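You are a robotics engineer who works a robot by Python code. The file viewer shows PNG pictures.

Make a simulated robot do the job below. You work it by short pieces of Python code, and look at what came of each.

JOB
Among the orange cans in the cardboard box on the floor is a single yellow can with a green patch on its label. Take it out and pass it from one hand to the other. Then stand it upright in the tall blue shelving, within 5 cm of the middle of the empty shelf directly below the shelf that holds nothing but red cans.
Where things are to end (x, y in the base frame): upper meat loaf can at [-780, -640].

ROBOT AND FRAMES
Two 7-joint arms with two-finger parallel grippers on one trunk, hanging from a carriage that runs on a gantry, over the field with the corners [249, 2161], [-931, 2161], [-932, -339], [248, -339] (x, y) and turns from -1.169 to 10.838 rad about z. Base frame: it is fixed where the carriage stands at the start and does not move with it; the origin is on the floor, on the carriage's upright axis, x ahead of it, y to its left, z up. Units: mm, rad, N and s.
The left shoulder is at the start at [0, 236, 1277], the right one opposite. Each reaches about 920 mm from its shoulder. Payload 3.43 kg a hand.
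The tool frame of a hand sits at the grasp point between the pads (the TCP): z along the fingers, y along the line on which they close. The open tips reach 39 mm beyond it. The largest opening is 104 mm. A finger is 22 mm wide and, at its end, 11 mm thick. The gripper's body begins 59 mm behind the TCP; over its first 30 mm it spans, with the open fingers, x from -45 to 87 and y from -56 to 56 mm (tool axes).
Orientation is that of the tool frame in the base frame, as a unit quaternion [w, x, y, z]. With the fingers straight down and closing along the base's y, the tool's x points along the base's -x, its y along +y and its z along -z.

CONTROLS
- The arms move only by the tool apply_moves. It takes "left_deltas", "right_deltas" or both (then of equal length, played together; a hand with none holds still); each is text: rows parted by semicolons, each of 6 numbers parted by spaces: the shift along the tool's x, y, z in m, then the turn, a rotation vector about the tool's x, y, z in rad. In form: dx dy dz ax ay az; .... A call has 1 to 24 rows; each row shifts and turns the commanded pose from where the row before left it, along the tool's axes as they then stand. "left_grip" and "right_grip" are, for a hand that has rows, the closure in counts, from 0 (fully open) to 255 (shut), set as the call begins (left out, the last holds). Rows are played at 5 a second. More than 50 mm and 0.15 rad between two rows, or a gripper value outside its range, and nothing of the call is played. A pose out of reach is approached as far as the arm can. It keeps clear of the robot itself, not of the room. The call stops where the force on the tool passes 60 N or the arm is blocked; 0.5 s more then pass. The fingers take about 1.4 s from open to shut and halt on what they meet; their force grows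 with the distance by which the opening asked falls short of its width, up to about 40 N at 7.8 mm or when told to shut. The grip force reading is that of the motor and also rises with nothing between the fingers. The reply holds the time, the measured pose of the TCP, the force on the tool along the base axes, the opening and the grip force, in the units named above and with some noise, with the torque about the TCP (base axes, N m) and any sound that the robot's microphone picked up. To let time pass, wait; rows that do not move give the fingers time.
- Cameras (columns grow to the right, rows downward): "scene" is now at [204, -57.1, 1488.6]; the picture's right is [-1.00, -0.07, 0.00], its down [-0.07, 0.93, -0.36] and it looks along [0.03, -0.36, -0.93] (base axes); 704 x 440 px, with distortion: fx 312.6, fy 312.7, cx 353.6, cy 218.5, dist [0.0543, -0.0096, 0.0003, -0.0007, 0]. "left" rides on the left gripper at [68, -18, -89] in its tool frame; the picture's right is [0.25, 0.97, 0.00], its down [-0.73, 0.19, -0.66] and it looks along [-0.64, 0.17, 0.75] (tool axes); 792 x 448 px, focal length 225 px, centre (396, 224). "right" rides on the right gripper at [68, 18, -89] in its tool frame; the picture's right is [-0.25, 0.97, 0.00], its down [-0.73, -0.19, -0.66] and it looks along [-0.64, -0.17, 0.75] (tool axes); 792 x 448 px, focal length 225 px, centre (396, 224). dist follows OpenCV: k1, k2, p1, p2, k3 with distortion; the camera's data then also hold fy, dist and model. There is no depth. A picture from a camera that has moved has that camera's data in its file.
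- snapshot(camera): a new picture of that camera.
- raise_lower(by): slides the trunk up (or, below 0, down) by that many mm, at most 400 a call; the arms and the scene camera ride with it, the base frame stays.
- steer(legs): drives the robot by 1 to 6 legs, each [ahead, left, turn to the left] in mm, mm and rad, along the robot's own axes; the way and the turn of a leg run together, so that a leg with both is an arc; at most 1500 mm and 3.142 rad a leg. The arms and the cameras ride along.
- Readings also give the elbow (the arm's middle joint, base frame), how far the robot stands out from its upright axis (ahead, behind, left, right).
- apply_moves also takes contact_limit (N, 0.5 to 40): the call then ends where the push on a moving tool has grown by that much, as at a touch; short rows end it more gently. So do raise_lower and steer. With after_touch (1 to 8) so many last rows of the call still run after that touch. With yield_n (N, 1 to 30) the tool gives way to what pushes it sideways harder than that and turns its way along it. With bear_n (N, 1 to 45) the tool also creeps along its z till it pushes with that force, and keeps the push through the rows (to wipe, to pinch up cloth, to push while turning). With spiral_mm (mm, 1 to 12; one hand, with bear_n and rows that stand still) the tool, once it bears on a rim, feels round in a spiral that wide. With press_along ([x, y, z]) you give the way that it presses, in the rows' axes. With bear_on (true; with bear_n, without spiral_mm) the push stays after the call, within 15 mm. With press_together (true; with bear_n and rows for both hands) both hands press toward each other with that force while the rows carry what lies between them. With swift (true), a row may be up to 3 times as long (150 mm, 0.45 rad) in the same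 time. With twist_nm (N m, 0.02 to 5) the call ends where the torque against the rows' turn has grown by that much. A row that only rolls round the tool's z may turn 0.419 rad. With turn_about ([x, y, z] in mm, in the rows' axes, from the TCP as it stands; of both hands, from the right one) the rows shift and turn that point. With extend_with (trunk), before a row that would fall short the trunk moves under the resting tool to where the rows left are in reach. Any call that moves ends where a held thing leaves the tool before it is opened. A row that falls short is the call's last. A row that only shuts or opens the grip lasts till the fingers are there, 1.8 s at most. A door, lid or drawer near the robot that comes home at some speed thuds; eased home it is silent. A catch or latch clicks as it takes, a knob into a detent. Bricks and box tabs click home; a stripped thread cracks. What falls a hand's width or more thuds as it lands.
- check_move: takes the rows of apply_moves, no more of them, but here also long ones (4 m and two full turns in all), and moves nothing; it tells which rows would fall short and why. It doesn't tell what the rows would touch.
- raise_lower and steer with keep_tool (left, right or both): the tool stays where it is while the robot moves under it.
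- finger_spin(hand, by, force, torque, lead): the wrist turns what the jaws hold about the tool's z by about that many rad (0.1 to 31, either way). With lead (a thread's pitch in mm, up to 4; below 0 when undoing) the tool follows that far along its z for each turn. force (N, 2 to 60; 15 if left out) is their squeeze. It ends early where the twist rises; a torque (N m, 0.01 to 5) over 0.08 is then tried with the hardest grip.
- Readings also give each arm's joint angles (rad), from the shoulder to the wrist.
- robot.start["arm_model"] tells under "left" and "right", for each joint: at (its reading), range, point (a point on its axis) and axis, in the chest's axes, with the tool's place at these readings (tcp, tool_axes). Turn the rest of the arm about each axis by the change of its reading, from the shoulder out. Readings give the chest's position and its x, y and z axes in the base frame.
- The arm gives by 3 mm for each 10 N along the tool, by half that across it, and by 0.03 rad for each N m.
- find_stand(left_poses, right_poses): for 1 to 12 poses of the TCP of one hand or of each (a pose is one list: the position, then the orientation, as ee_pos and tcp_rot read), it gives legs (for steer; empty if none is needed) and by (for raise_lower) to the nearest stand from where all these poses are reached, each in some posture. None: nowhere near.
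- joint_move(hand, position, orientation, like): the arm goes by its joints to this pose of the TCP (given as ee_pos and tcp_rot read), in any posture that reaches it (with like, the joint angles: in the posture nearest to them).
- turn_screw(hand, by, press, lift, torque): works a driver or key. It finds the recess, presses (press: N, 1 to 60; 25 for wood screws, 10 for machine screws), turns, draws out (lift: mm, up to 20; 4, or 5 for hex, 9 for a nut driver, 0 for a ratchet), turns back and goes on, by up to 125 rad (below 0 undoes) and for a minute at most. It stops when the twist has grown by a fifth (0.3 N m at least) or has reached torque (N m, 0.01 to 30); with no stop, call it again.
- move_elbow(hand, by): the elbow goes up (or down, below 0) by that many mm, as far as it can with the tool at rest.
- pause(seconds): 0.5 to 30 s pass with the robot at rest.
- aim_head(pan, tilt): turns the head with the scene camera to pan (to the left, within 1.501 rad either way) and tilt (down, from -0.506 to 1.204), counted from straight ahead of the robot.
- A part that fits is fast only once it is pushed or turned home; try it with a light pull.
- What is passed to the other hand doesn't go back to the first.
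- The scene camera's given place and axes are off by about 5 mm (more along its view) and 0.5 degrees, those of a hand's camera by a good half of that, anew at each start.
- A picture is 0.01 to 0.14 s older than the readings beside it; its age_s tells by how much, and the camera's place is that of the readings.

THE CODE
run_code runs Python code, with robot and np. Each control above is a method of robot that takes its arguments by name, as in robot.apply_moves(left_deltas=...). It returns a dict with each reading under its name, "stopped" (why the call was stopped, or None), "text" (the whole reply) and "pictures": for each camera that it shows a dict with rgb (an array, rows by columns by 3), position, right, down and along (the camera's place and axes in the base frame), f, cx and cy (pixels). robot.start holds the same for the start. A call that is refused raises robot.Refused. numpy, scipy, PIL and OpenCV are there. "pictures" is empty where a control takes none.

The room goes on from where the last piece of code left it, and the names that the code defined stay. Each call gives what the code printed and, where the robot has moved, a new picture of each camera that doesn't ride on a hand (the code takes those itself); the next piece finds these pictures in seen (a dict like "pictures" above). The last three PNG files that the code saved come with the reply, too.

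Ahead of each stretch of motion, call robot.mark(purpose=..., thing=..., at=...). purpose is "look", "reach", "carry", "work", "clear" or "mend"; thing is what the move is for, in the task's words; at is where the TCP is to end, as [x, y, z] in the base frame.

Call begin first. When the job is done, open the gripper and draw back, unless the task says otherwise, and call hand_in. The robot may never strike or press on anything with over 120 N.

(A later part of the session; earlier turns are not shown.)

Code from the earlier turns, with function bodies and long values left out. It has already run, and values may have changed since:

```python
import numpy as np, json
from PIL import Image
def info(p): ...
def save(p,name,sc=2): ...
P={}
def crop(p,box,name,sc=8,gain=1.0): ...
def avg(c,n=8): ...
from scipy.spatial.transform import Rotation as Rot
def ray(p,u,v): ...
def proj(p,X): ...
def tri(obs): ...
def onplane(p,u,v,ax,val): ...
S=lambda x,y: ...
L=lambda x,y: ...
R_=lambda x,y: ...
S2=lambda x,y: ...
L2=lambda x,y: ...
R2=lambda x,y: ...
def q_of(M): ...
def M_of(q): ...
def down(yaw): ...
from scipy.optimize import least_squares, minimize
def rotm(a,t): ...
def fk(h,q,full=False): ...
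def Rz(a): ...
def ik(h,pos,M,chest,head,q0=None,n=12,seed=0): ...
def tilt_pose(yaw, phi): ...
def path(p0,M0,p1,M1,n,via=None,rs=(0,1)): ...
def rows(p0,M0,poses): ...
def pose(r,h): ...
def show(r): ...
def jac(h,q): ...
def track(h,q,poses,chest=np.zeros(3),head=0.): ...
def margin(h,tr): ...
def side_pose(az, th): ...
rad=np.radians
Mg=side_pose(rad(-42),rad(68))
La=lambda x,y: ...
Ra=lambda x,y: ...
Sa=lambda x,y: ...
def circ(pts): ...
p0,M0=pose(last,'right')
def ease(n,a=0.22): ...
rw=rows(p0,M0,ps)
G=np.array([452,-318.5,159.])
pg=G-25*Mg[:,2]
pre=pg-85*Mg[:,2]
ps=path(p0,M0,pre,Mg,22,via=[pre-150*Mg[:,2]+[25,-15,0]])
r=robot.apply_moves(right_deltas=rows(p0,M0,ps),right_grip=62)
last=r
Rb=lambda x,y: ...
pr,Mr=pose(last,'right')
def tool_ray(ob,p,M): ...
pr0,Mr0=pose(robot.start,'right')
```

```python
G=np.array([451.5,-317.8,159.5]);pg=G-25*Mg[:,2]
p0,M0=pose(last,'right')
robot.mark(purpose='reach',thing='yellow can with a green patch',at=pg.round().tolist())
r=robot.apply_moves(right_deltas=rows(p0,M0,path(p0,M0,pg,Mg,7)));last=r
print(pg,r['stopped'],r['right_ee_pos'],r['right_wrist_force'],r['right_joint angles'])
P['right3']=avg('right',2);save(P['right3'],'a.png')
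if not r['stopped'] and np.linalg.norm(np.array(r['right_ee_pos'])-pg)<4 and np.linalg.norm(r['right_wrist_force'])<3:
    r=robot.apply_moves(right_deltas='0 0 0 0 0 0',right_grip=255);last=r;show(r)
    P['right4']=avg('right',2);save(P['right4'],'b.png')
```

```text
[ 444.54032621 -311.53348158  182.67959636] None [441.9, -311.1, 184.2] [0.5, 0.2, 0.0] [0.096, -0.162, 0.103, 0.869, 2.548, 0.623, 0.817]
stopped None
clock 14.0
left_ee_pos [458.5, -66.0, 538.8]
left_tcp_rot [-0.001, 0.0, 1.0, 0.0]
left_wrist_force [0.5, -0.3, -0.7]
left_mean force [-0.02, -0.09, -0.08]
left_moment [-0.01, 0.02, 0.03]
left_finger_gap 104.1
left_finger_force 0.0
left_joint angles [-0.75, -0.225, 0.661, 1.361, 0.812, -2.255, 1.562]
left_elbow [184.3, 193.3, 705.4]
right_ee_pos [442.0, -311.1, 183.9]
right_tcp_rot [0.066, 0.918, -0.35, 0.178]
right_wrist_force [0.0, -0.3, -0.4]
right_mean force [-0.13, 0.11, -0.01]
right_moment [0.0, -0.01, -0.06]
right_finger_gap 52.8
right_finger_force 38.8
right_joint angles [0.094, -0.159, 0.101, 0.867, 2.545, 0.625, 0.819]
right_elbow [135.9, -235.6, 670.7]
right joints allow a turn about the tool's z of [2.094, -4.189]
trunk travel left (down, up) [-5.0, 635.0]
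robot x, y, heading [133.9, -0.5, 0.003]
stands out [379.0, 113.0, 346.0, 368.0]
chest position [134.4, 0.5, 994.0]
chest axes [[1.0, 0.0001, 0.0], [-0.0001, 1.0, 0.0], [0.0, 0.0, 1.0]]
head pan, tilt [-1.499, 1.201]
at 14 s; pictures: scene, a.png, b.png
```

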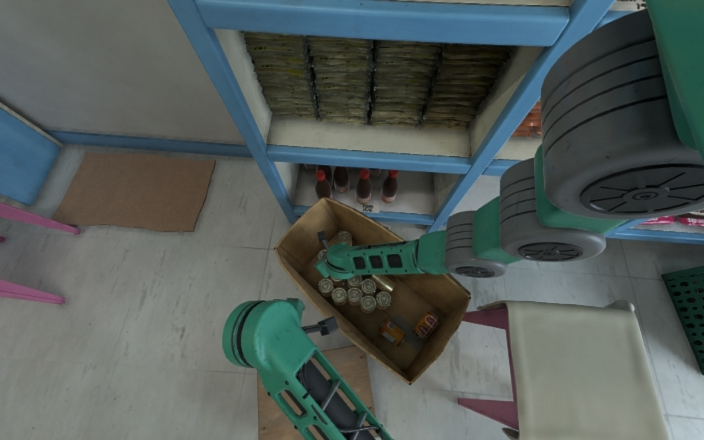

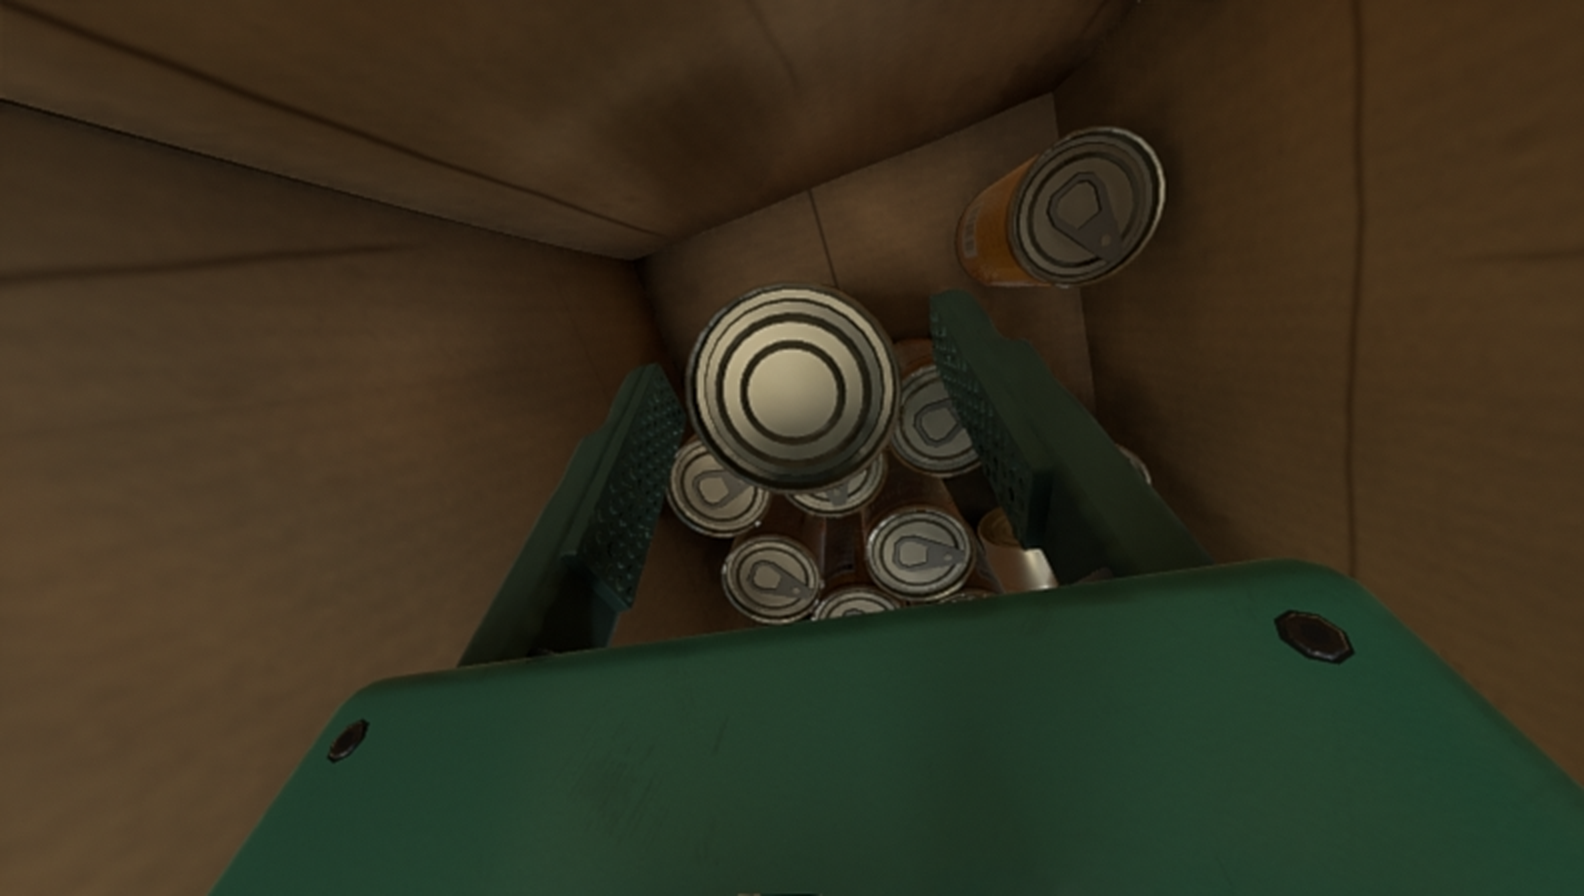

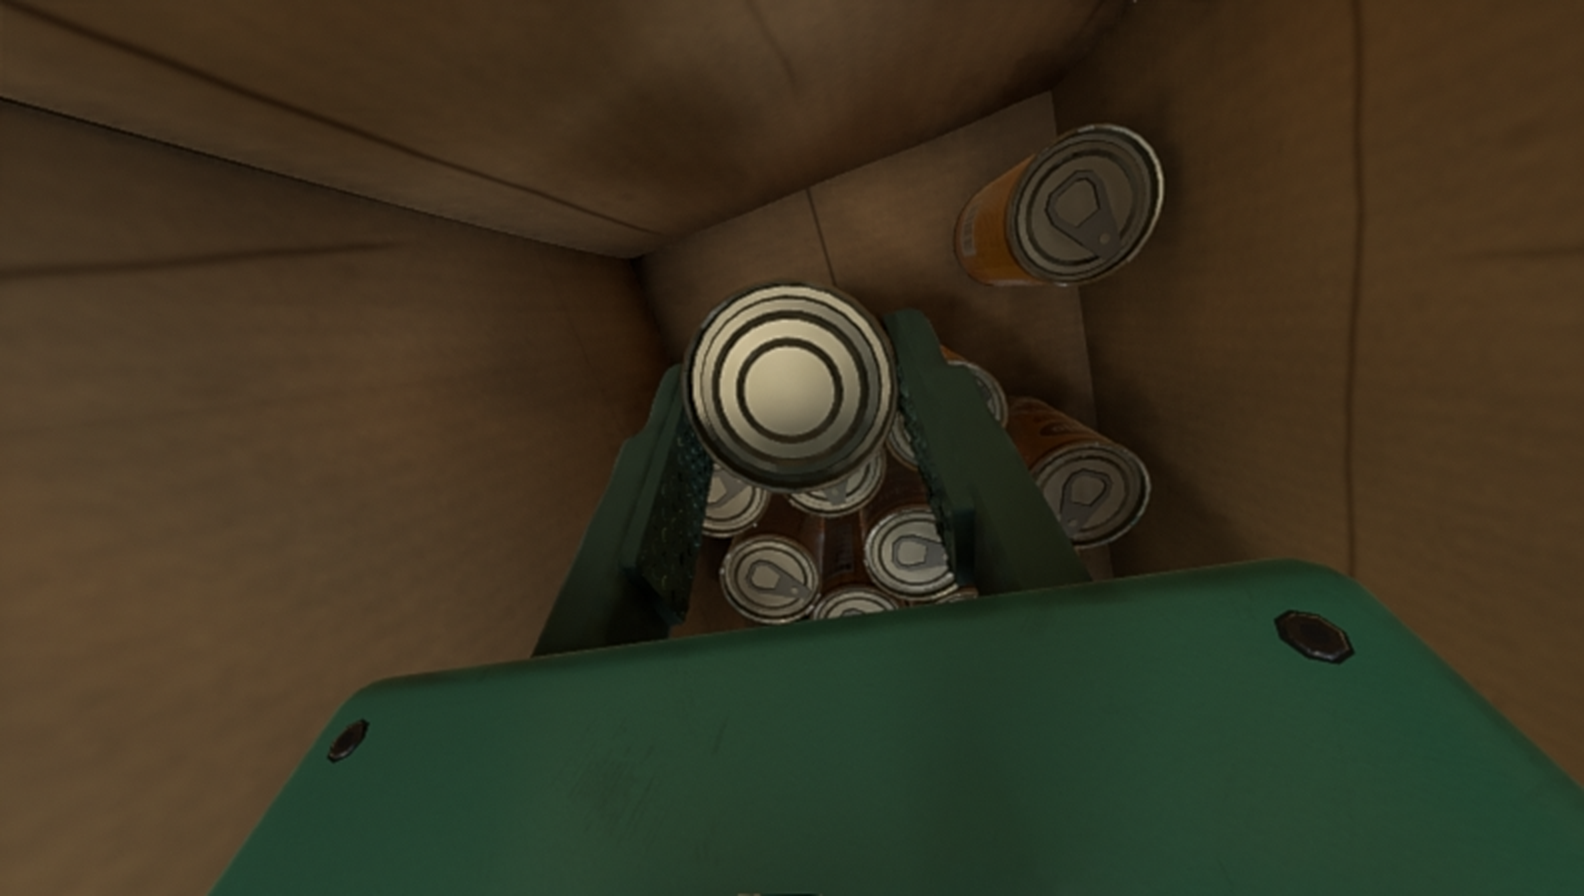

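```python
Rc=lambda x,y:(P['right4'],x/2,y/2)
for z in(174,176,178):print(z,circ([onplane(*Rc(*uv),2,z) for uv in[(681,385),(790,280),(899,385),(790,492)]]))
pr,Mr=pose(last,'right');H=87.
topR=Mr.T@(np.array([451.3,-318.2,176.5])-pr);topR[1]=0;axR=Mr.T@[0,0,1.];axR[1]=0;axR/=np.linalg.norm(axR);botR=topR-H*axR
print(topR,axR,botR)
ch=np.array(last['chest position']);pl,Ml0=pose(last,'left')
C=np.array([410,-20,-420.])
Mh=side_pose(rad(52),rad(68));ph=C-Mh@botR
tr=track('right',last['right_joint angles'],path(pr-ch,Mr,ph,Mh,22));print('R',margin('right',tr),tr[-1][1].round(2))
Ml=side_pose(rad(-80),rad(22));plg=C+[0,0,31]-13*Ml[:,2];plp=plg-100*Ml[:,2]
tl=track('left',last['left_joint angles'],path(pl-ch,Ml0,plp,Ml,22)+path(plp,Ml,plg,Ml,5));print('L',margin('left',tl),tl[-1][1].round(2))
for zs,zc in((530,1000),(930,1280),(1330,1600),(1730,1625)):
  for az in(-100,-115):
    c2=np.array([-920,0,zc]);hd=-1.16
    s0=Rz(hd)@plg+c2;Mp=side_pose(rad(az),rad(22));pp=np.array([-780,-640,zs+31])-13*Mp[:,2];pa=pp+[-210*np.cos(rad(az)),-210*np.sin(rad(az)),35]
    t2=track('left',tl[-1][1],path(s0,Rz(hd)@Ml,pa,Mp,15)+path(pa,Mp,pp,Mp,8),c2,hd)
    print(zs,az,margin('left',t2),t2[14][1].round(2),t2[-1][1].round(2))
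```

```text
174 (array([ 449. , -316.9]), 29.0)
176 (array([ 449. , -317.5]), 28.5)
178 (array([ 449.1, -318. ]), 28.0)
[ 8.06911264  0.         11.21644801] [ 0.37253929  0.         -0.92801642] [-24.34180571   0.          91.95387658]
R (np.float64(0.0), 0.12) [-0.39 -0.51  1.    1.56  2.61  2.11 -1.19]
L (np.float64(0.0), 0.53) [-0.13 -0.52  0.78  1.36  1.62 -1.56  2.2 ]
530 -100 (np.float64(0.0), 0.13) [-0.42 -0.78  0.9   1.42  0.52 -0.45  2.81] [-0.49  0.16  0.6   0.64  0.48 -0.27  2.77]
530 -115 (np.float64(0.0), 0.61) [-0.13 -0.53  0.75  1.37  1.25 -0.94  2.25] [-0.39  0.28  0.43  0.69  1.21 -0.57  2.1 ]
930 -100 (np.float64(0.0), 0.0) [-0.42 -1.07  1.38  1.42  0.46 -0.65  3.  ] [-0.49 -0.07  1.26  0.36  0.36 -0.43  2.98]
930 -115 (np.float64(0.0), 0.38) [-0.13 -0.6   0.93  1.54  1.14 -1.15  2.6 ] [-0.39  0.13  0.7   0.87  0.92 -0.79  2.57]
1330 -100 (np.float64(18.9), 0.0) [-0.4  -1.15  1.57  1.46  0.52 -0.82  3.  ] [-0.48 -0.07  1.63  0.03  0.36 -0.48  3.  ]
1330 -115 (np.float64(0.0), 0.19) [-0.13 -0.59  1.06  1.59  1.11 -1.31  2.8 ] [-0.39  0.11  0.83  0.91  0.85 -0.94  2.76]
1730 -100 (np.float64(189.5), 0.0) [-0.34 -0.15  1.66  1.07  0.82 -1.71  3.  ] [-0.45  0.7   1.54  0.03  0.53 -1.18  3.  ]
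1730 -115 (np.float64(122.3), 0.0) [-0.1   0.11  1.66  0.73  1.3  -1.81  3.  ] [-0.38  0.81  1.4   0.03  0.87 -1.32  3.  ]
at 14 s; pictures: none, as the robot has not moved
```

```python
robot.mark(purpose='carry',thing='yellow can with a green patch',at=(pr+[0,0,285]).round().tolist())
r=robot.raise_lower(by=285);last=r;show(r)
for c in ['scene','left','right']: P[c+'5']=avg(c,4)
save(P['left5'],'a.png');save(P['right5'],'b.png')
ch=np.array(last['chest position']);pr,Mr=pose(last,'right');pl,Ml0=pose(last,'left')
Mh=side_pose(rad(50),rad(68));ph=C-Mh@botR
psR=path(pr,Mr,ph+ch,Mh,22,via=[(pr+ph+ch)/2+[0,-50,40]],rs=(0.15,1))
psL=path(pl,Ml0,plp+ch,Ml,22,via=[plp+ch+[-15,30,-20]])
print(margin('right',track('right',last['right_joint angles'],psR,ch)))
print(robot.check_move(left_deltas=rows(pl,Ml0,psL),right_deltas=rows(pr,Mr,psR))['text'])
for (a,A),(b,B) in list(zip(psL,psR))[::3]:print(a.round(),b.round(),round(np.linalg.norm(a-b)))
```

```text
stopped None
clock 17.9
left_ee_pos [458.0, -64.7, 822.2]
left_tcp_rot [-0.001, 0.0, 1.0, 0.0]
left_wrist_force [0.2, 0.4, -0.3]
left_moment [0.03, 0.0, 0.02]
left_finger_gap 104.1
left_finger_force 0.1
left_joint angles [-0.749, -0.23, 0.672, 1.354, 0.812, -2.255, 1.56]
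left_elbow [185.3, 192.2, 989.0]
right_ee_pos [442.3, -310.5, 469.0]
right_tcp_rot [0.066, 0.918, -0.35, 0.177]
right_wrist_force [-0.3, 0.7, -1.6]
right_moment [0.0, 0.05, -0.01]
right_finger_gap 52.8
right_finger_force 38.7
right_joint angles [0.093, -0.171, 0.122, 0.862, 2.546, 0.628, 0.817]
right_elbow [137.0, -233.9, 951.9]
trunk travel left (down, up) [-290.0, 350.0]
robot x, y, heading [133.9, -0.5, 0.003]
stands out [379.0, 114.0, 347.0, 367.0]
chest position [134.7, 1.1, 1276.3]
chest axes [[1.0, 0.0001, -0.0002], [-0.0001, 1.0, 0.0001], [0.0002, -0.0001, 1.0]]
head pan, tilt [-1.499, 1.201]
(np.float64(0.0), 0.18)
every row is in reach
[459. -63. 823.] [ 443. -309.  472.] 429
[468. -32. 838.] [ 451. -292.  522.] 409
[484.  16. 864.] [ 468. -255.  613.] 369
[498.  53. 886.] [ 484. -210.  702.] 322
[509.  77. 904.] [ 501. -160.  785.] 265
[519.  88. 918.] [ 517. -103.  863.] 199
[525.  87. 927.] [532. -48. 929.] 136
[527.  84. 930.] [537. -28. 951.] 115
at 18 s; pictures: scene, a.png, b.png
```

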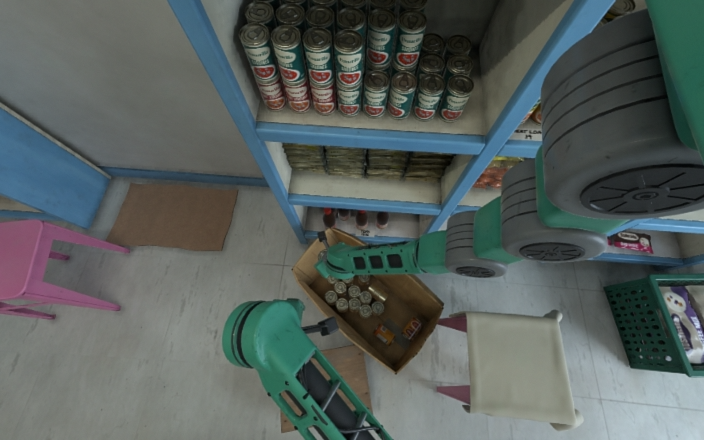

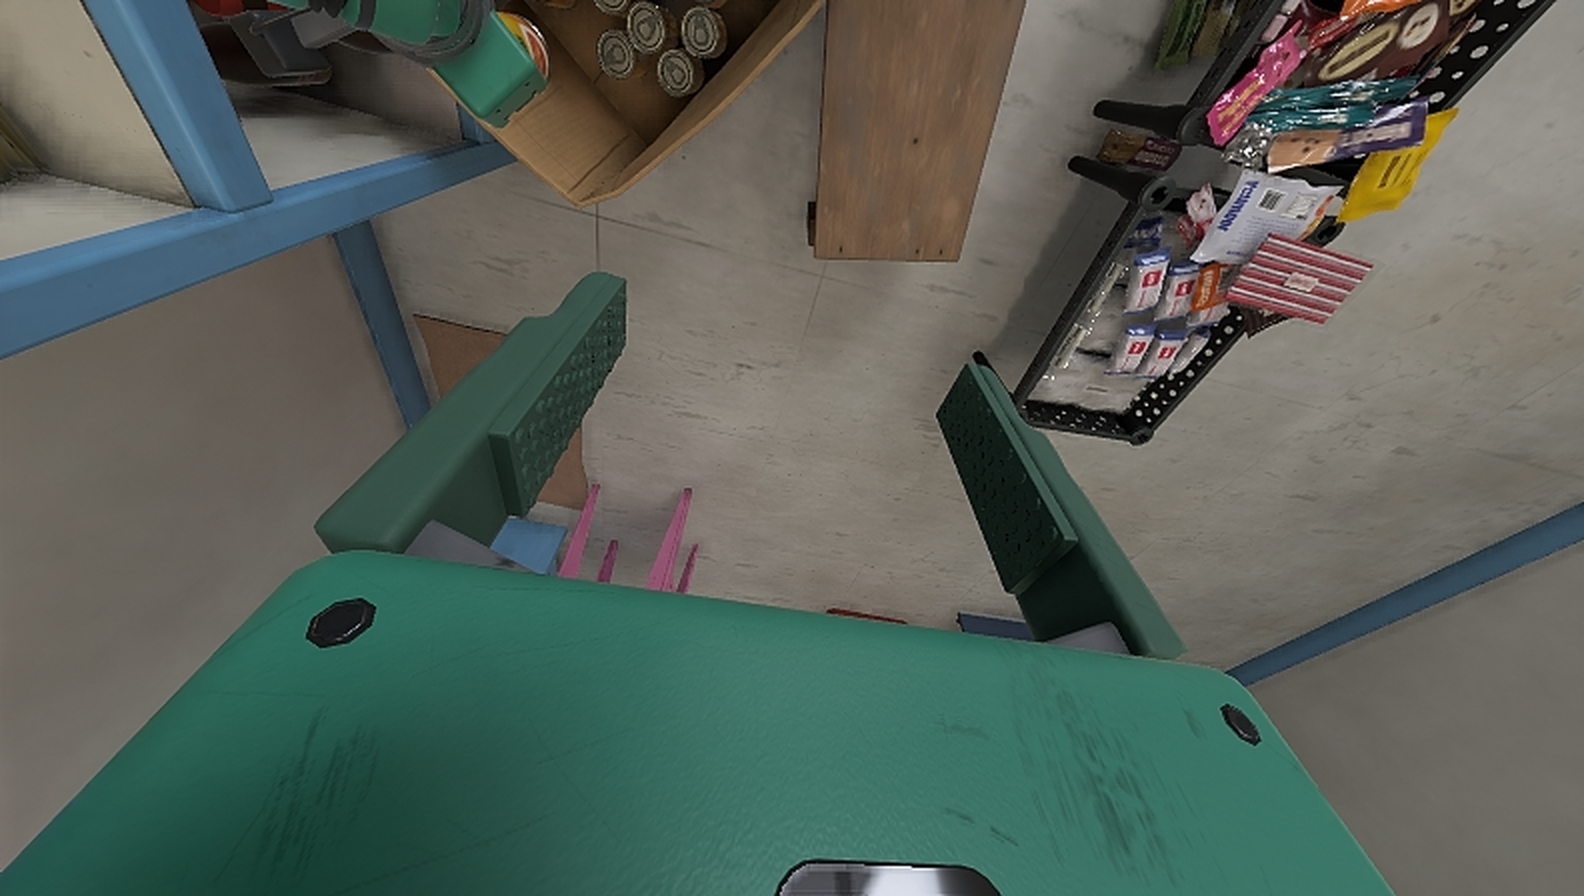

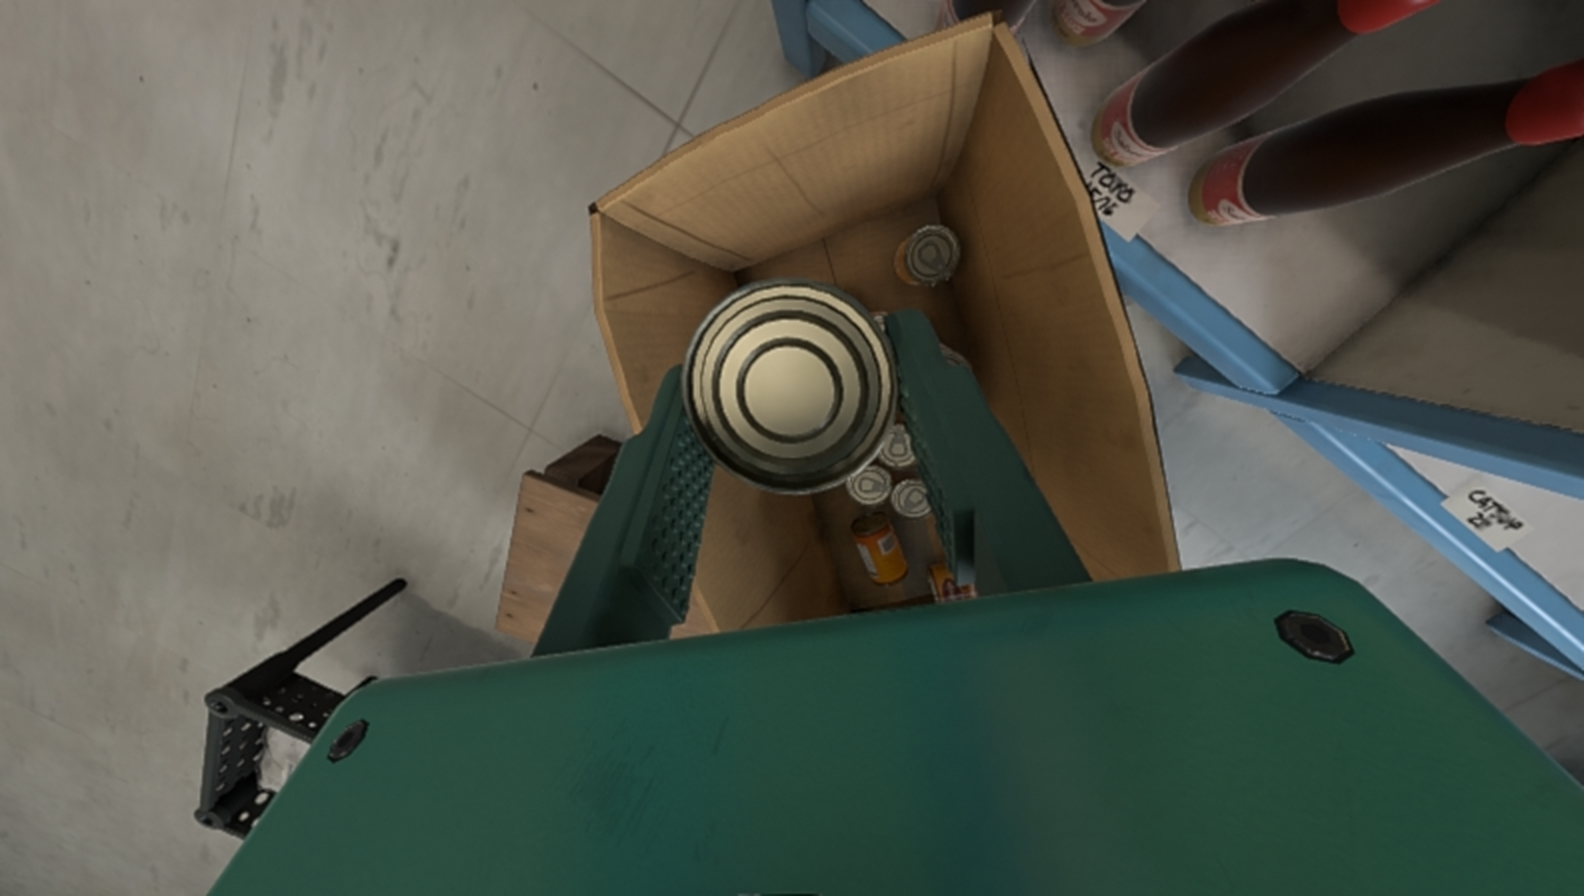

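```python
plp=plg-100*Ml[:,2]+[0,0,-12]
psL=path(pl,Ml0,plp+ch,Ml,22,via=[plp+ch+[-15,25,-20]])
robot.mark(purpose='carry',thing='yellow can, to the other hand',at=(ph+ch).round().tolist())
r=robot.apply_moves(left_deltas=rows(pl,Ml0,psL),right_deltas=rows(pr,Mr,psR),left_grip=30);last=r;show(r)
print(ph+ch,plp+ch)
for c in ['scene','left','right']: P[c+'6']=avg(c,4)
save(P['left6'],'a.png');save(P['right6'],'b.png');save(P['scene6'],'c.png')
```

```text
stopped None
clock 22.6
left_ee_pos [527.2, 83.7, 918.8]
left_tcp_rot [0.36, 0.633, -0.535, 0.429]
left_wrist_force [0.0, 0.5, 0.5]
left_moment [0.04, 0.01, -0.02]
left_finger_gap 92.3
left_finger_force 0.0
left_joint angles [0.124, -0.653, 0.934, 1.377, 1.794, -1.894, 2.274]
left_elbow [117.7, 235.6, 1004.0]
right_ee_pos [538.0, -28.6, 949.5]
right_tcp_rot [-0.08, 0.89, 0.414, 0.173]
right_wrist_force [-0.7, -0.5, -2.1]
right_moment [-0.01, 0.03, -0.01]
right_finger_gap 52.8
right_finger_force 38.6
right_joint angles [-0.396, -0.518, 1.002, 1.56, 2.597, 2.098, -1.138]
right_elbow [159.7, -226.1, 1010.7]
left joints allow a turn about the tool's z of [5.411, -0.873]
right joints allow a turn about the tool's z of [4.189, -1.92]
trunk travel left (down, up) [-290.0, 350.0]
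robot x, y, heading [133.9, -0.5, 0.003]
stands out [458.0, 177.0, 330.0, 342.0]
chest position [134.8, 1.1, 1276.0]
chest axes [[1.0, 0.0001, -0.0001], [-0.0001, 1.0, 0.0001], [0.0001, -0.0001, 1.0]]
head pan, tilt [-1.499, 1.201]
[537.06548351 -27.99846246 950.67675064] [526.5065721   84.28005687 917.63054506]
at 23 s; pictures: scene, a.png, b.png, c.png
```

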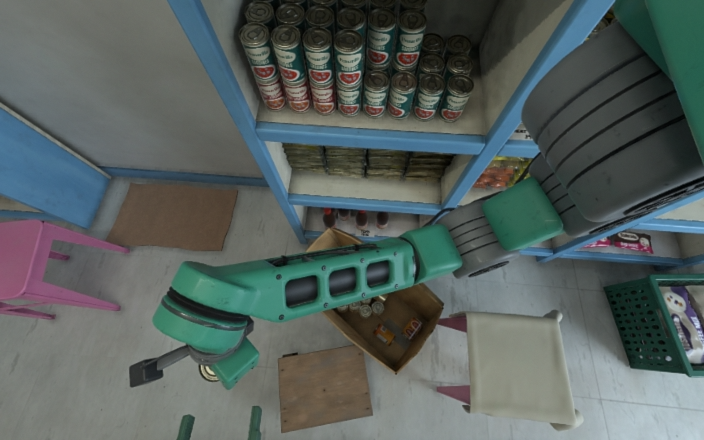

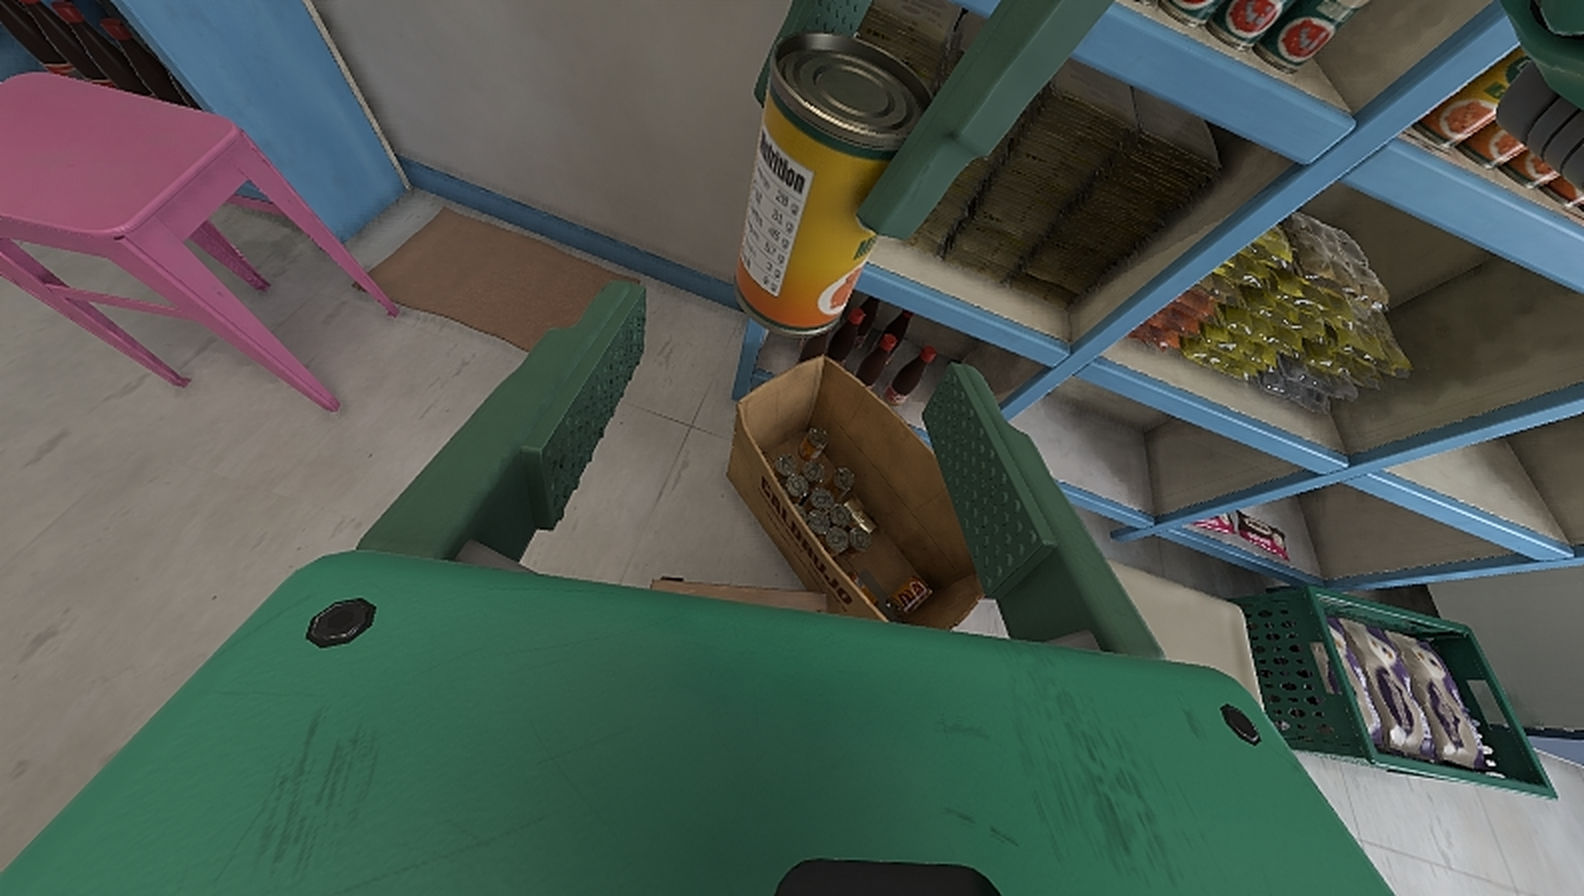

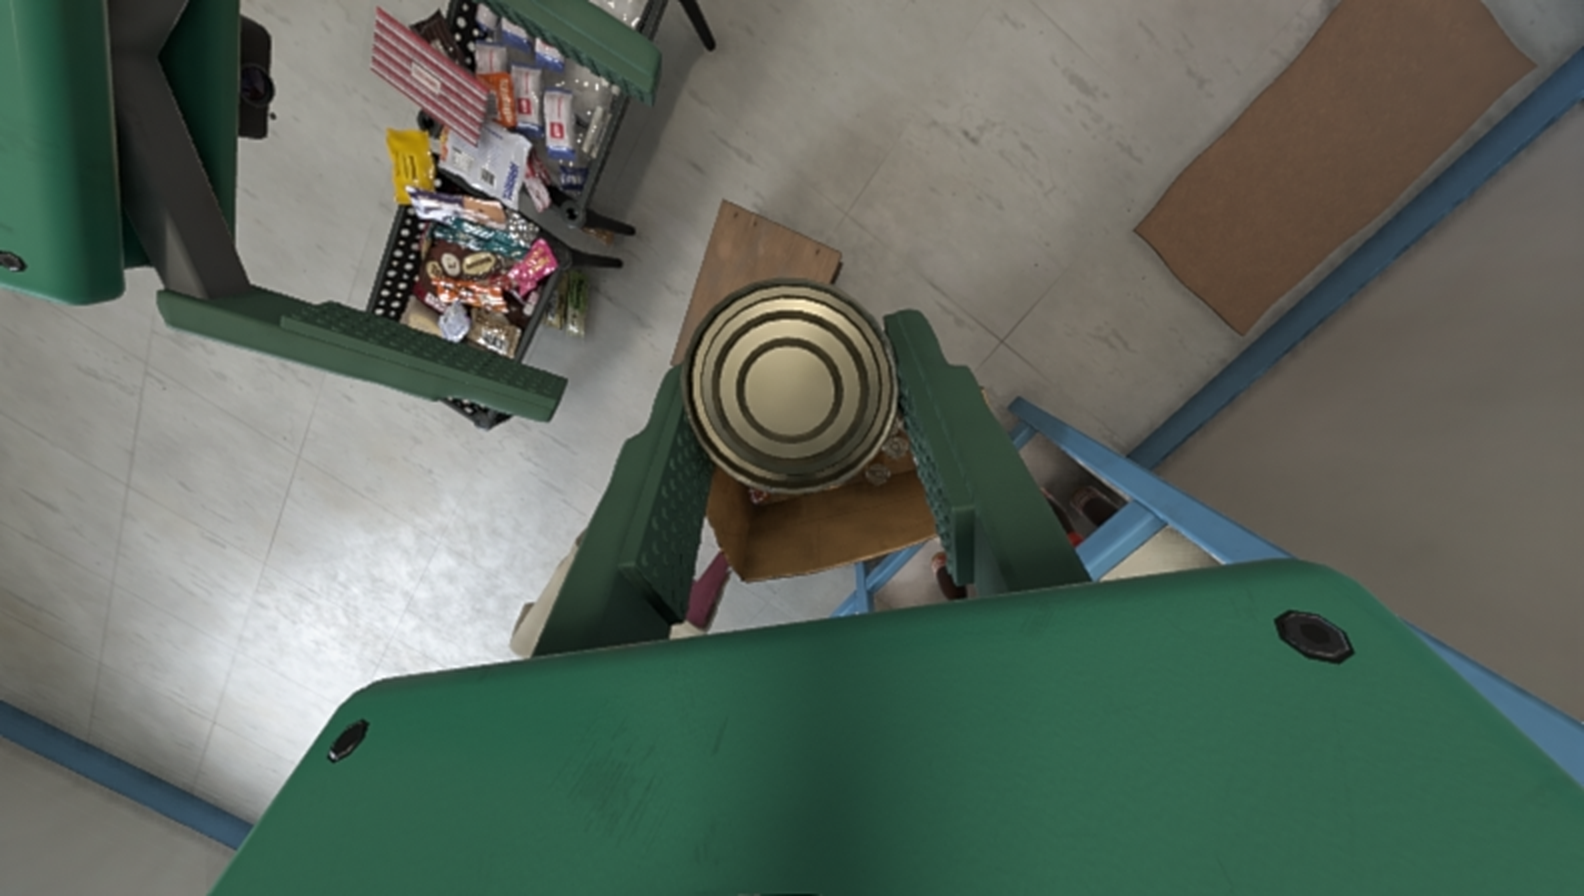

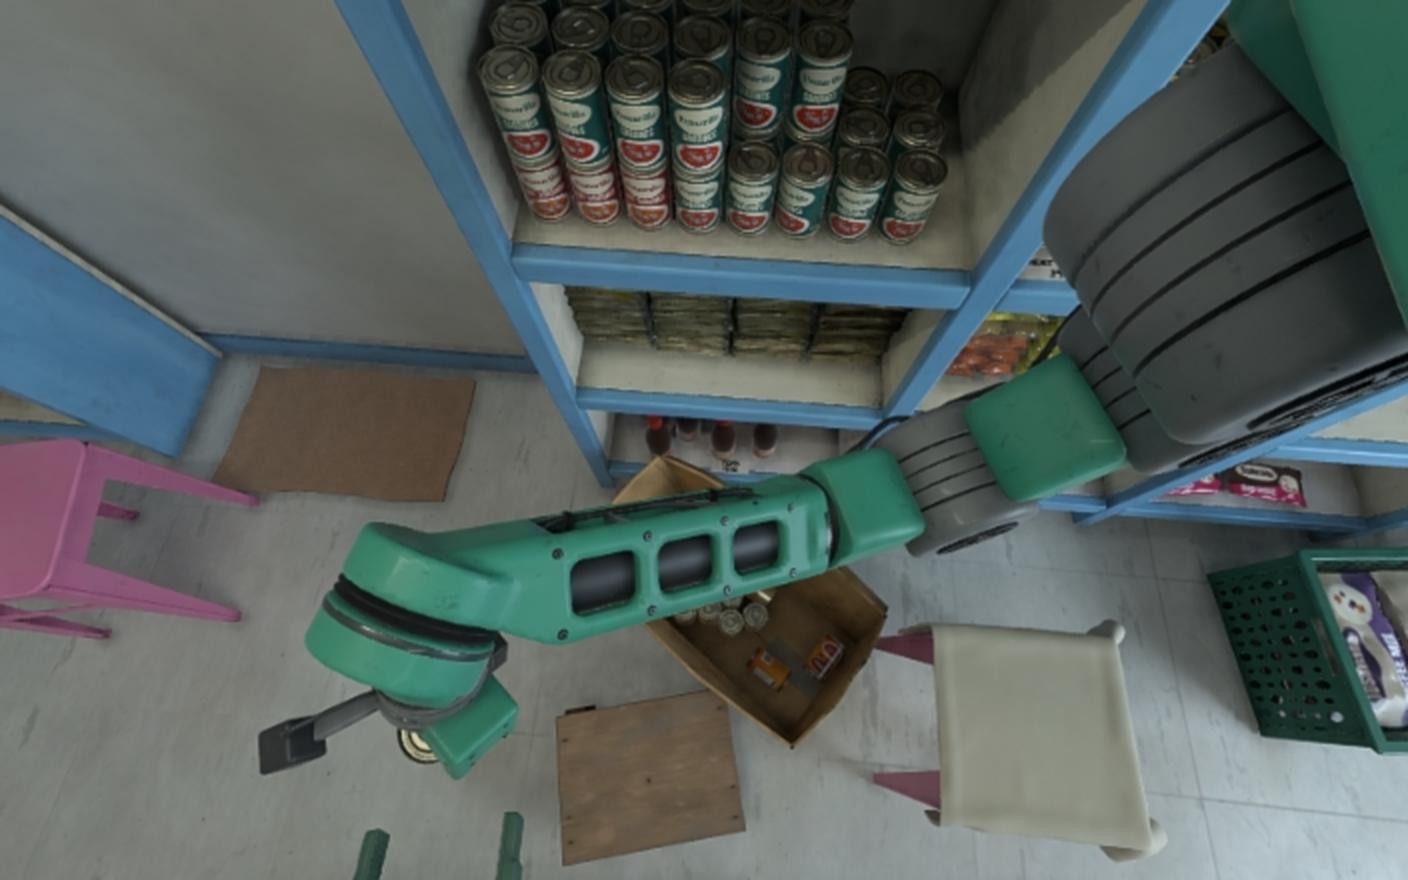

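```python
from PIL import ImageDraw
def ring(c,ax,r,n=48):
    ax=np.array(ax,float);a=np.cross(ax,[1,0,0]);a/=np.linalg.norm(a);b=np.cross(ax,a);t=np.linspace(0,2*np.pi,n)
    return np.array(c)+r*(np.outer(np.cos(t),a)+np.outer(np.sin(t),b))
def overlay(p,box,lines,name,sc=5,gain=1.4):
    im=Image.fromarray(np.clip(np.asarray(p['rgb'])*gain,0,255).astype(np.uint8)).crop(box);im=im.resize((im.width*sc,im.height*sc),Image.BICUBIC);d=ImageDraw.Draw(im)
    for l in lines:
        uv=(proj(p,l)-box[:2])*sc;d.line([tuple(x) for x in uv],fill=(255,0,255),width=1)
    im.save(name)
pr,Mr=pose(last,'right');pl,Mlm=pose(last,'left')
top=pr+Mr@topR;bot=pr+Mr@botR;ax=Mr@axR;print(top,bot,ax)
tips=[np.array([pr+Mr@[x,s*y,z] for x,y,z in[(11,26.4,0),(11,26.4,39),(11,37.4,39),(-11,37.4,39),(-11,37.4,0)]]) for s in(1,-1)]
overlay(P['left6'],(310,0,530,200),[ring(top,ax,26.9),ring(bot,ax,26.9)]+tips,'a.png')
print([t[:,2].min() for t in tips])
Lb=lambda x,y:(P['left6'],x/2,y/2)
for y,uvs in((-46.1,[(645,288),(643,352),(541,452),(553,527)]),(46.1,[(952,366),(922,413),(1052,545),(993,596)])):
  for uv in uvs:
    o,d=tool_ray(Lb(*uv),pl,Mlm);print(o.round(1),(o+d*(y-o[1])/d[1]).round(1))
```

```text
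[545.53100575 -19.671589   942.11848835] [545.69027994 -19.59653355 855.11866652] [-1.83073785e-03 -8.62706329e-04  9.99997952e-01]
[np.float64(909.249028680019), np.float64(909.1858864301253)]
[ 66.5 -16.5 -90.4] [  4.3 -46.1  43.6]
[ 66.5 -16.5 -90.4] [-19.  -46.1  45.3]
[ 66.5 -16.5 -90.4] [  4.1 -46.1 -30.8]
[ 66.5 -16.5 -90.4] [-18.2 -46.1 -30.2]
[ 66.5 -16.5 -90.4] [12.4 46.1 24.6]
[ 66.5 -16.5 -90.4] [-6.7 46.1 26.5]
[ 66.5 -16.5 -90.4] [ 13.9  46.1 -40.4]
[ 66.5 -16.5 -90.4] [ -5.4  46.1 -39.5]
at 23 s; pictures: a.png
```

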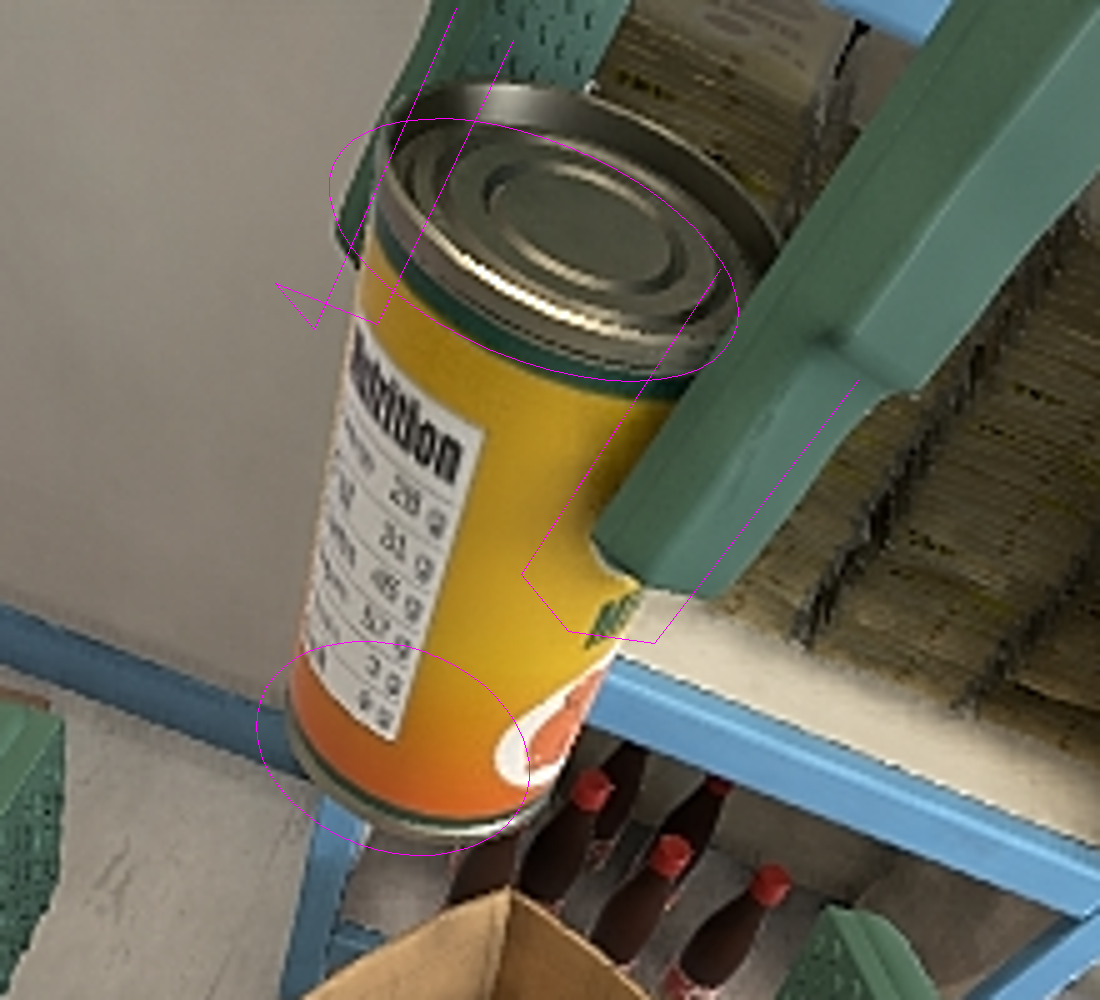

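```python
def camtool(p,pt,Mt):
    return Mt.T@(np.array(p['position'])-pt),Mt.T@np.stack([p['right'],p['down'],p['along']],1)
def mk(p,o,R):
    q=dict(p);q['position']=o;q['right'],q['down'],q['along']=R.T;return q
def calib(p,pt,Mt,obs):
    o,R=camtool(p,pt,Mt);X=np.array([a for a,b in obs],float);U=np.array([b for a,b in obs],float)/2
    def f(x):
        Y=X*[1+x[6]/10,1,1+x[7]/35]
        return np.r_[(proj(mk(p,o+x[:3],Rot.from_rotvec(x[3:6]).as_matrix()@R),Y)-U).ravel()/0.8,x[:3]/3,x[3:6]/0.005,x[6:]/1]
    s=least_squares(f,np.zeros(8));print(s.x.round(3),np.abs(s.fun[:-8]).max().round(1))
    return o+s.x[:3],Rot.from_rotvec(s.x[3:6]).as_matrix()@R
cor=lambda y:[(10,y,35),(-10,y,35),(10,y,-35),(-10,y,-35)]
obsL=list(zip(cor(-46.1),[(645,288),(643,352),(541,452),(553,527)]))+list(zip(cor(46.1),[(952,366),(922,413),(1052,545),(993,596)]))+list(zip(cor(-52),[(627,281),(626,345),(507,437),(523,513)]))+list(zip(cor(52),[(968,365),(936,413),(1074,541),(1014,592)]))
obsR=list(zip(cor(39.5),[(931,296),(936,362),(1037,473),(1026,549)]))+list(zip(cor(-39.5),[(661,368),(687,415),(575,555),(628,608)]))+list(zip(cor(52),[(972,280),(973,342),(1113,440),(1085,518)]))+list(zip(cor(-52),[(627,368),(654,415),(528,546),(583,597)]))
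CL=calib(P['left6'],pl,Mlm,obsL);CR=calib(P['right6'],pr,Mr,obsR)
def fixed(p,Cc,pt,Mt):return mk(p,pt+Mt@Cc[0],Mt@Cc[1])
pL=fixed(P['left6'],CL,pl,Mlm);pR=fixed(P['right6'],CR,pr,Mr)
def dist(p,c,r,uvs):
    w=proj(p,ring(c,ax,r,720));return [np.linalg.norm(w-np.array(u),axis=1).min() for u in uvs]
cv=lambda l:[(310+x/5,y/5) for x,y in l]
tU=cv([(376,140),(410,95),(490,81),(600,97),(700,147),(775,232),(400,205),(470,272),(560,320),(660,343)])
bU=cv([(286,712),(305,778),(360,827),(440,846),(510,832),(550,797)])
rU=[(x/2,y/2) for x,y in[(681,385),(790,279),(899,385),(800,494)]]
def f(x):
    return np.r_[dist(pL,x[:3],26.8,tU),dist(pL,x[:3]-x[3]*ax,26.8,bU)]
s=least_squares(f,np.r_[top,87],diff_step=1e-4);print('left fit',s.x.round(1),s.fun.round(1))
s2=least_squares(lambda x:dist(pR,x,26.8,rU),top+[0,0,3],diff_step=1e-3);print('right fit',s2.x.round(1),s2.fun.round(1))
overlay(pL,(310,0,530,200),[ring(s.x[:3],ax,26.8),ring(s.x[:3]-s.x[3]*ax,ax,26.8)]+tips,'a.png')
```

```text
[-1.399e+00 -3.407e+00  1.643e+00 -0.000e+00  8.000e-03 -1.000e-03
 -1.810e-01 -9.770e-01] 4.0
[-3.202 -2.307  3.074 -0.004  0.006  0.004 -0.27  -0.992] 6.5
left fit [544.3 -19.6 947.9  86.9] [0.2 0.6 0.2 1.5 1.5 0.6 0.1 0.7 0.8 0.1 0.7 0.2 0.7 0.3 0.9 0.6]
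right fit [542.2 -21.9 945.8] [0.  0.2 0.3 0.2]
at 23 s; pictures: a.png
```

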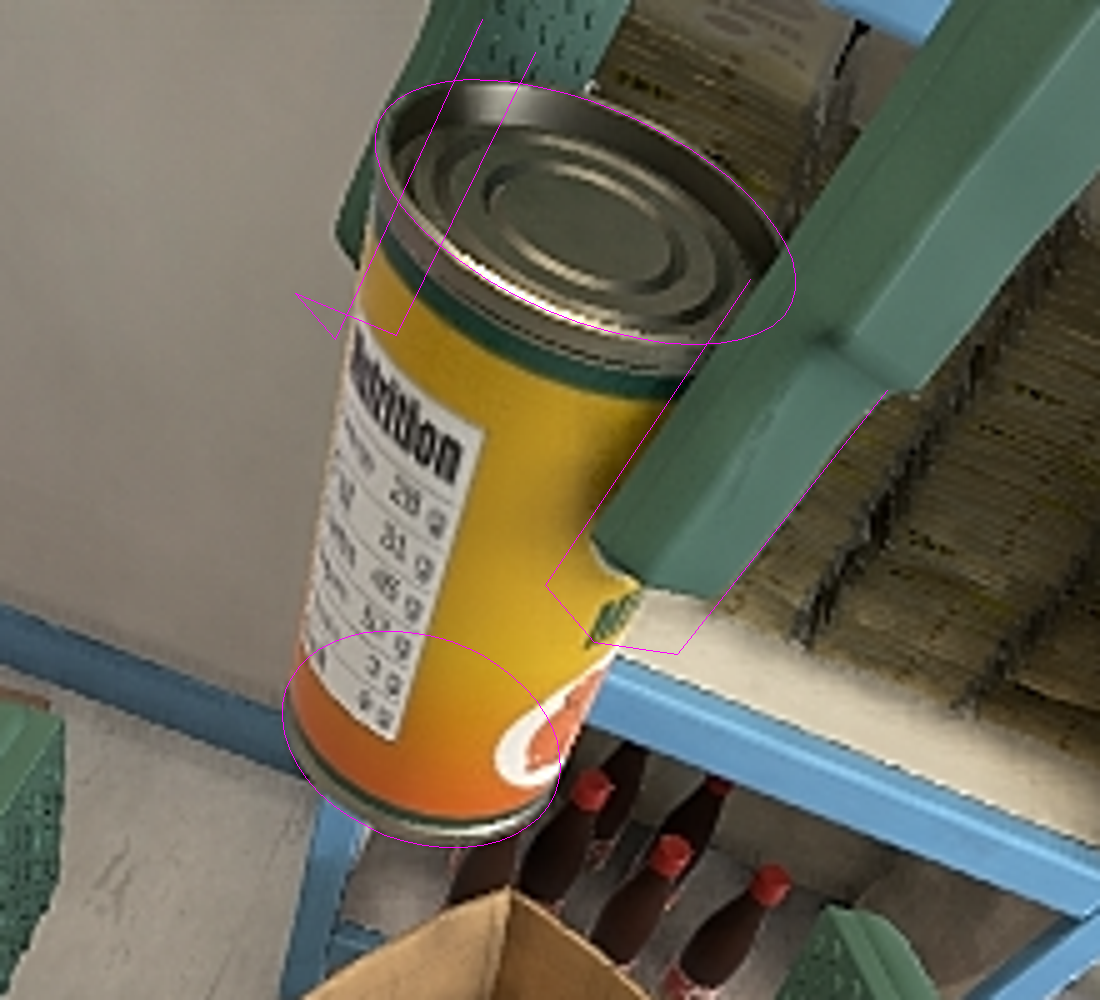

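```python
from scipy.spatial import cKDTree
def boxpts(xr,yr,zr,st=2.):
    g=np.meshgrid(*[np.linspace(a,b,max(2,int(abs(b-a)/st)+1)) for a,b in(xr,yr,zr)]);return np.stack([x.ravel() for x in g],1)
def fingers(g0,g1):
    return np.vstack([boxpts((-11,11),(s*g0,s*(g1+t)),zr) for s in(1,-1) for t,zr in((11,(5,39)),(16,(-59,5)))])
def body(s):return np.vstack([boxpts((-45,45),(-56,56),(-150,-59),4),boxpts((50,103),(s*18-24,s*18+24),(-125,-72),4)])
bot=np.array([544.2,-20.2,860.3])
RF=fingers(26.4,26.4)@Mr.T+pr;RB=body(1)@Mr.T+pr;RFo=fingers(26.4,38)@Mr.T+pr
for az in(-85,-80,-74,-68):
  for w in(26,28):
    M=side_pose(rad(az),rad(22));p=bot+[0,0,w]-15*M[:,2]
    LF=fingers(26.4,46)@M.T+p;LB=body(-1)@M.T+p
    md=lambda A,B:round(cKDTree(A).query(B)[0].min(),1)
    print(az,w,'finger',md(RF,LF),'opened',md(RFo,LF),'bodies',md(RB,LB),'finger-body',md(RFo,LB))
```

```text
-85 26 finger 2.2 opened 0.5 bodies 17.6 finger-body 14.3
-85 28 finger 0.5 opened 0.3 bodies 16.9 finger-body 14.8
-80 26 finger 1.5 opened 0.3 bodies 14.7 finger-body 11.3
-80 28 finger 0.6 opened 0.2 bodies 14.0 finger-body 11.7
-74 26 finger 1.0 opened 0.4 bodies 11.4 finger-body 8.1
-74 28 finger 0.8 opened 0.3 bodies 10.4 finger-body 8.4
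-68 26 finger 3.4 opened 0.4 bodies 8.4 finger-body 5.3
-68 28 finger 2.8 opened 0.3 bodies 6.9 finger-body 5.7
at 23 s; pictures: none, as the robot has not moved
```

```python
RFo=fingers(26.4,36)@Mr.T+pr
for az in(-90,-85):
  for th,w in((19,25),(18,24),(20,24)):
    M=side_pose(rad(az),rad(th));p=bot+[0,0,w]-19*M[:,2]
    LF=fingers(26.4,46)@M.T+p;LB=body(-1)@M.T+p
    print(az,th,w,'finger',md(RF,LF),'opened',md(RFo,LF),'bodies',md(RB,LB),'finger-body',md(RFo,LB),'over bottom',round(LF[:,2].min()-bot[2],1),round(LB[:,2].min()-bot[2],1))
```

```text
-90 19 25 finger 5.4 opened 3.4 bodies 28.4 finger-body 25.2 over bottom 8.1 7.8
-90 18 24 finger 6.8 opened 4.9 bodies 30.7 finger-body 26.1 over bottom 7.4 5.3
-90 20 24 finger 5.9 opened 3.8 bodies 26.9 finger-body 24.0 over bottom 6.8 8.4
-85 19 25 finger 4.5 opened 2.4 bodies 25.2 finger-body 22.0 over bottom 8.1 7.8
-85 18 24 finger 6.0 opened 3.9 bodies 27.3 finger-body 22.9 over bottom 7.4 5.3
-85 20 24 finger 5.1 opened 2.7 bodies 23.7 finger-body 20.8 over bottom 6.8 8.4
at 23 s; pictures: none, as the robot has not moved
```

```python
Ml2=side_pose(rad(-88),rad(19));plg2=bot+[0,0,25.5]-18*Ml2[:,2]
rw=rows(pl,Mlm,path(pl,Mlm,plg2,Ml2,9,via=[plg2-60*Ml2[:,2]+[0,0,-8]]))
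print(robot.check_move(left_deltas=rw)['text'])
robot.mark(purpose='reach',thing='yellow can in the right hand',at=plg2.round().tolist())
r=robot.apply_moves(left_deltas=rw,left_grip=55);last=r;show(r);print(plg2)
for c in ['scene','left','right']: P[c+'7']=avg(c,3)
save(P['left7'],'a.png');save(P['right7'],'b.png')
```

```text
every row is in reach
stopped None
clock 24.8
left_ee_pos [543.0, -2.7, 891.8]
left_tcp_rot [0.402, 0.588, -0.566, 0.416]
left_wrist_force [0.8, -1.0, -0.6]
left_moment [-0.01, 0.03, -0.02]
left_finger_gap 81.9
left_finger_force 0.1
left_joint angles [-0.091, -0.457, 0.852, 1.185, 1.768, -1.747, 2.162]
left_elbow [160.5, 235.0, 994.8]
right_ee_pos [538.3, -29.0, 949.3]
right_tcp_rot [-0.08, 0.89, 0.413, 0.173]
right_wrist_force [0.5, -0.5, -0.9]
right_moment [-0.02, 0.0, 0.01]
right_finger_gap 52.8
right_finger_force 38.9
right_joint angles [-0.396, -0.518, 1.002, 1.562, 2.597, 2.096, -1.138]
right_elbow [159.7, -226.1, 1010.7]
left joints allow a turn about the tool's z of [5.236, -0.873]
trunk travel left (down, up) [-290.0, 350.0]
robot x, y, heading [134.0, -0.5, 0.003]
stands out [464.0, 159.0, 313.0, 342.0]
chest position [135.0, 1.0, 1276.0]
chest axes [[1.0, 0.0001, 0.0001], [-0.0001, 1.0, 0.0], [-0.0001, 0.0, 1.0]]
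head pan, tilt [-1.499, 1.201]
[543.6060338   -3.19103336 891.66022678]
at 25 s; pictures: scene, a.png, b.png
```

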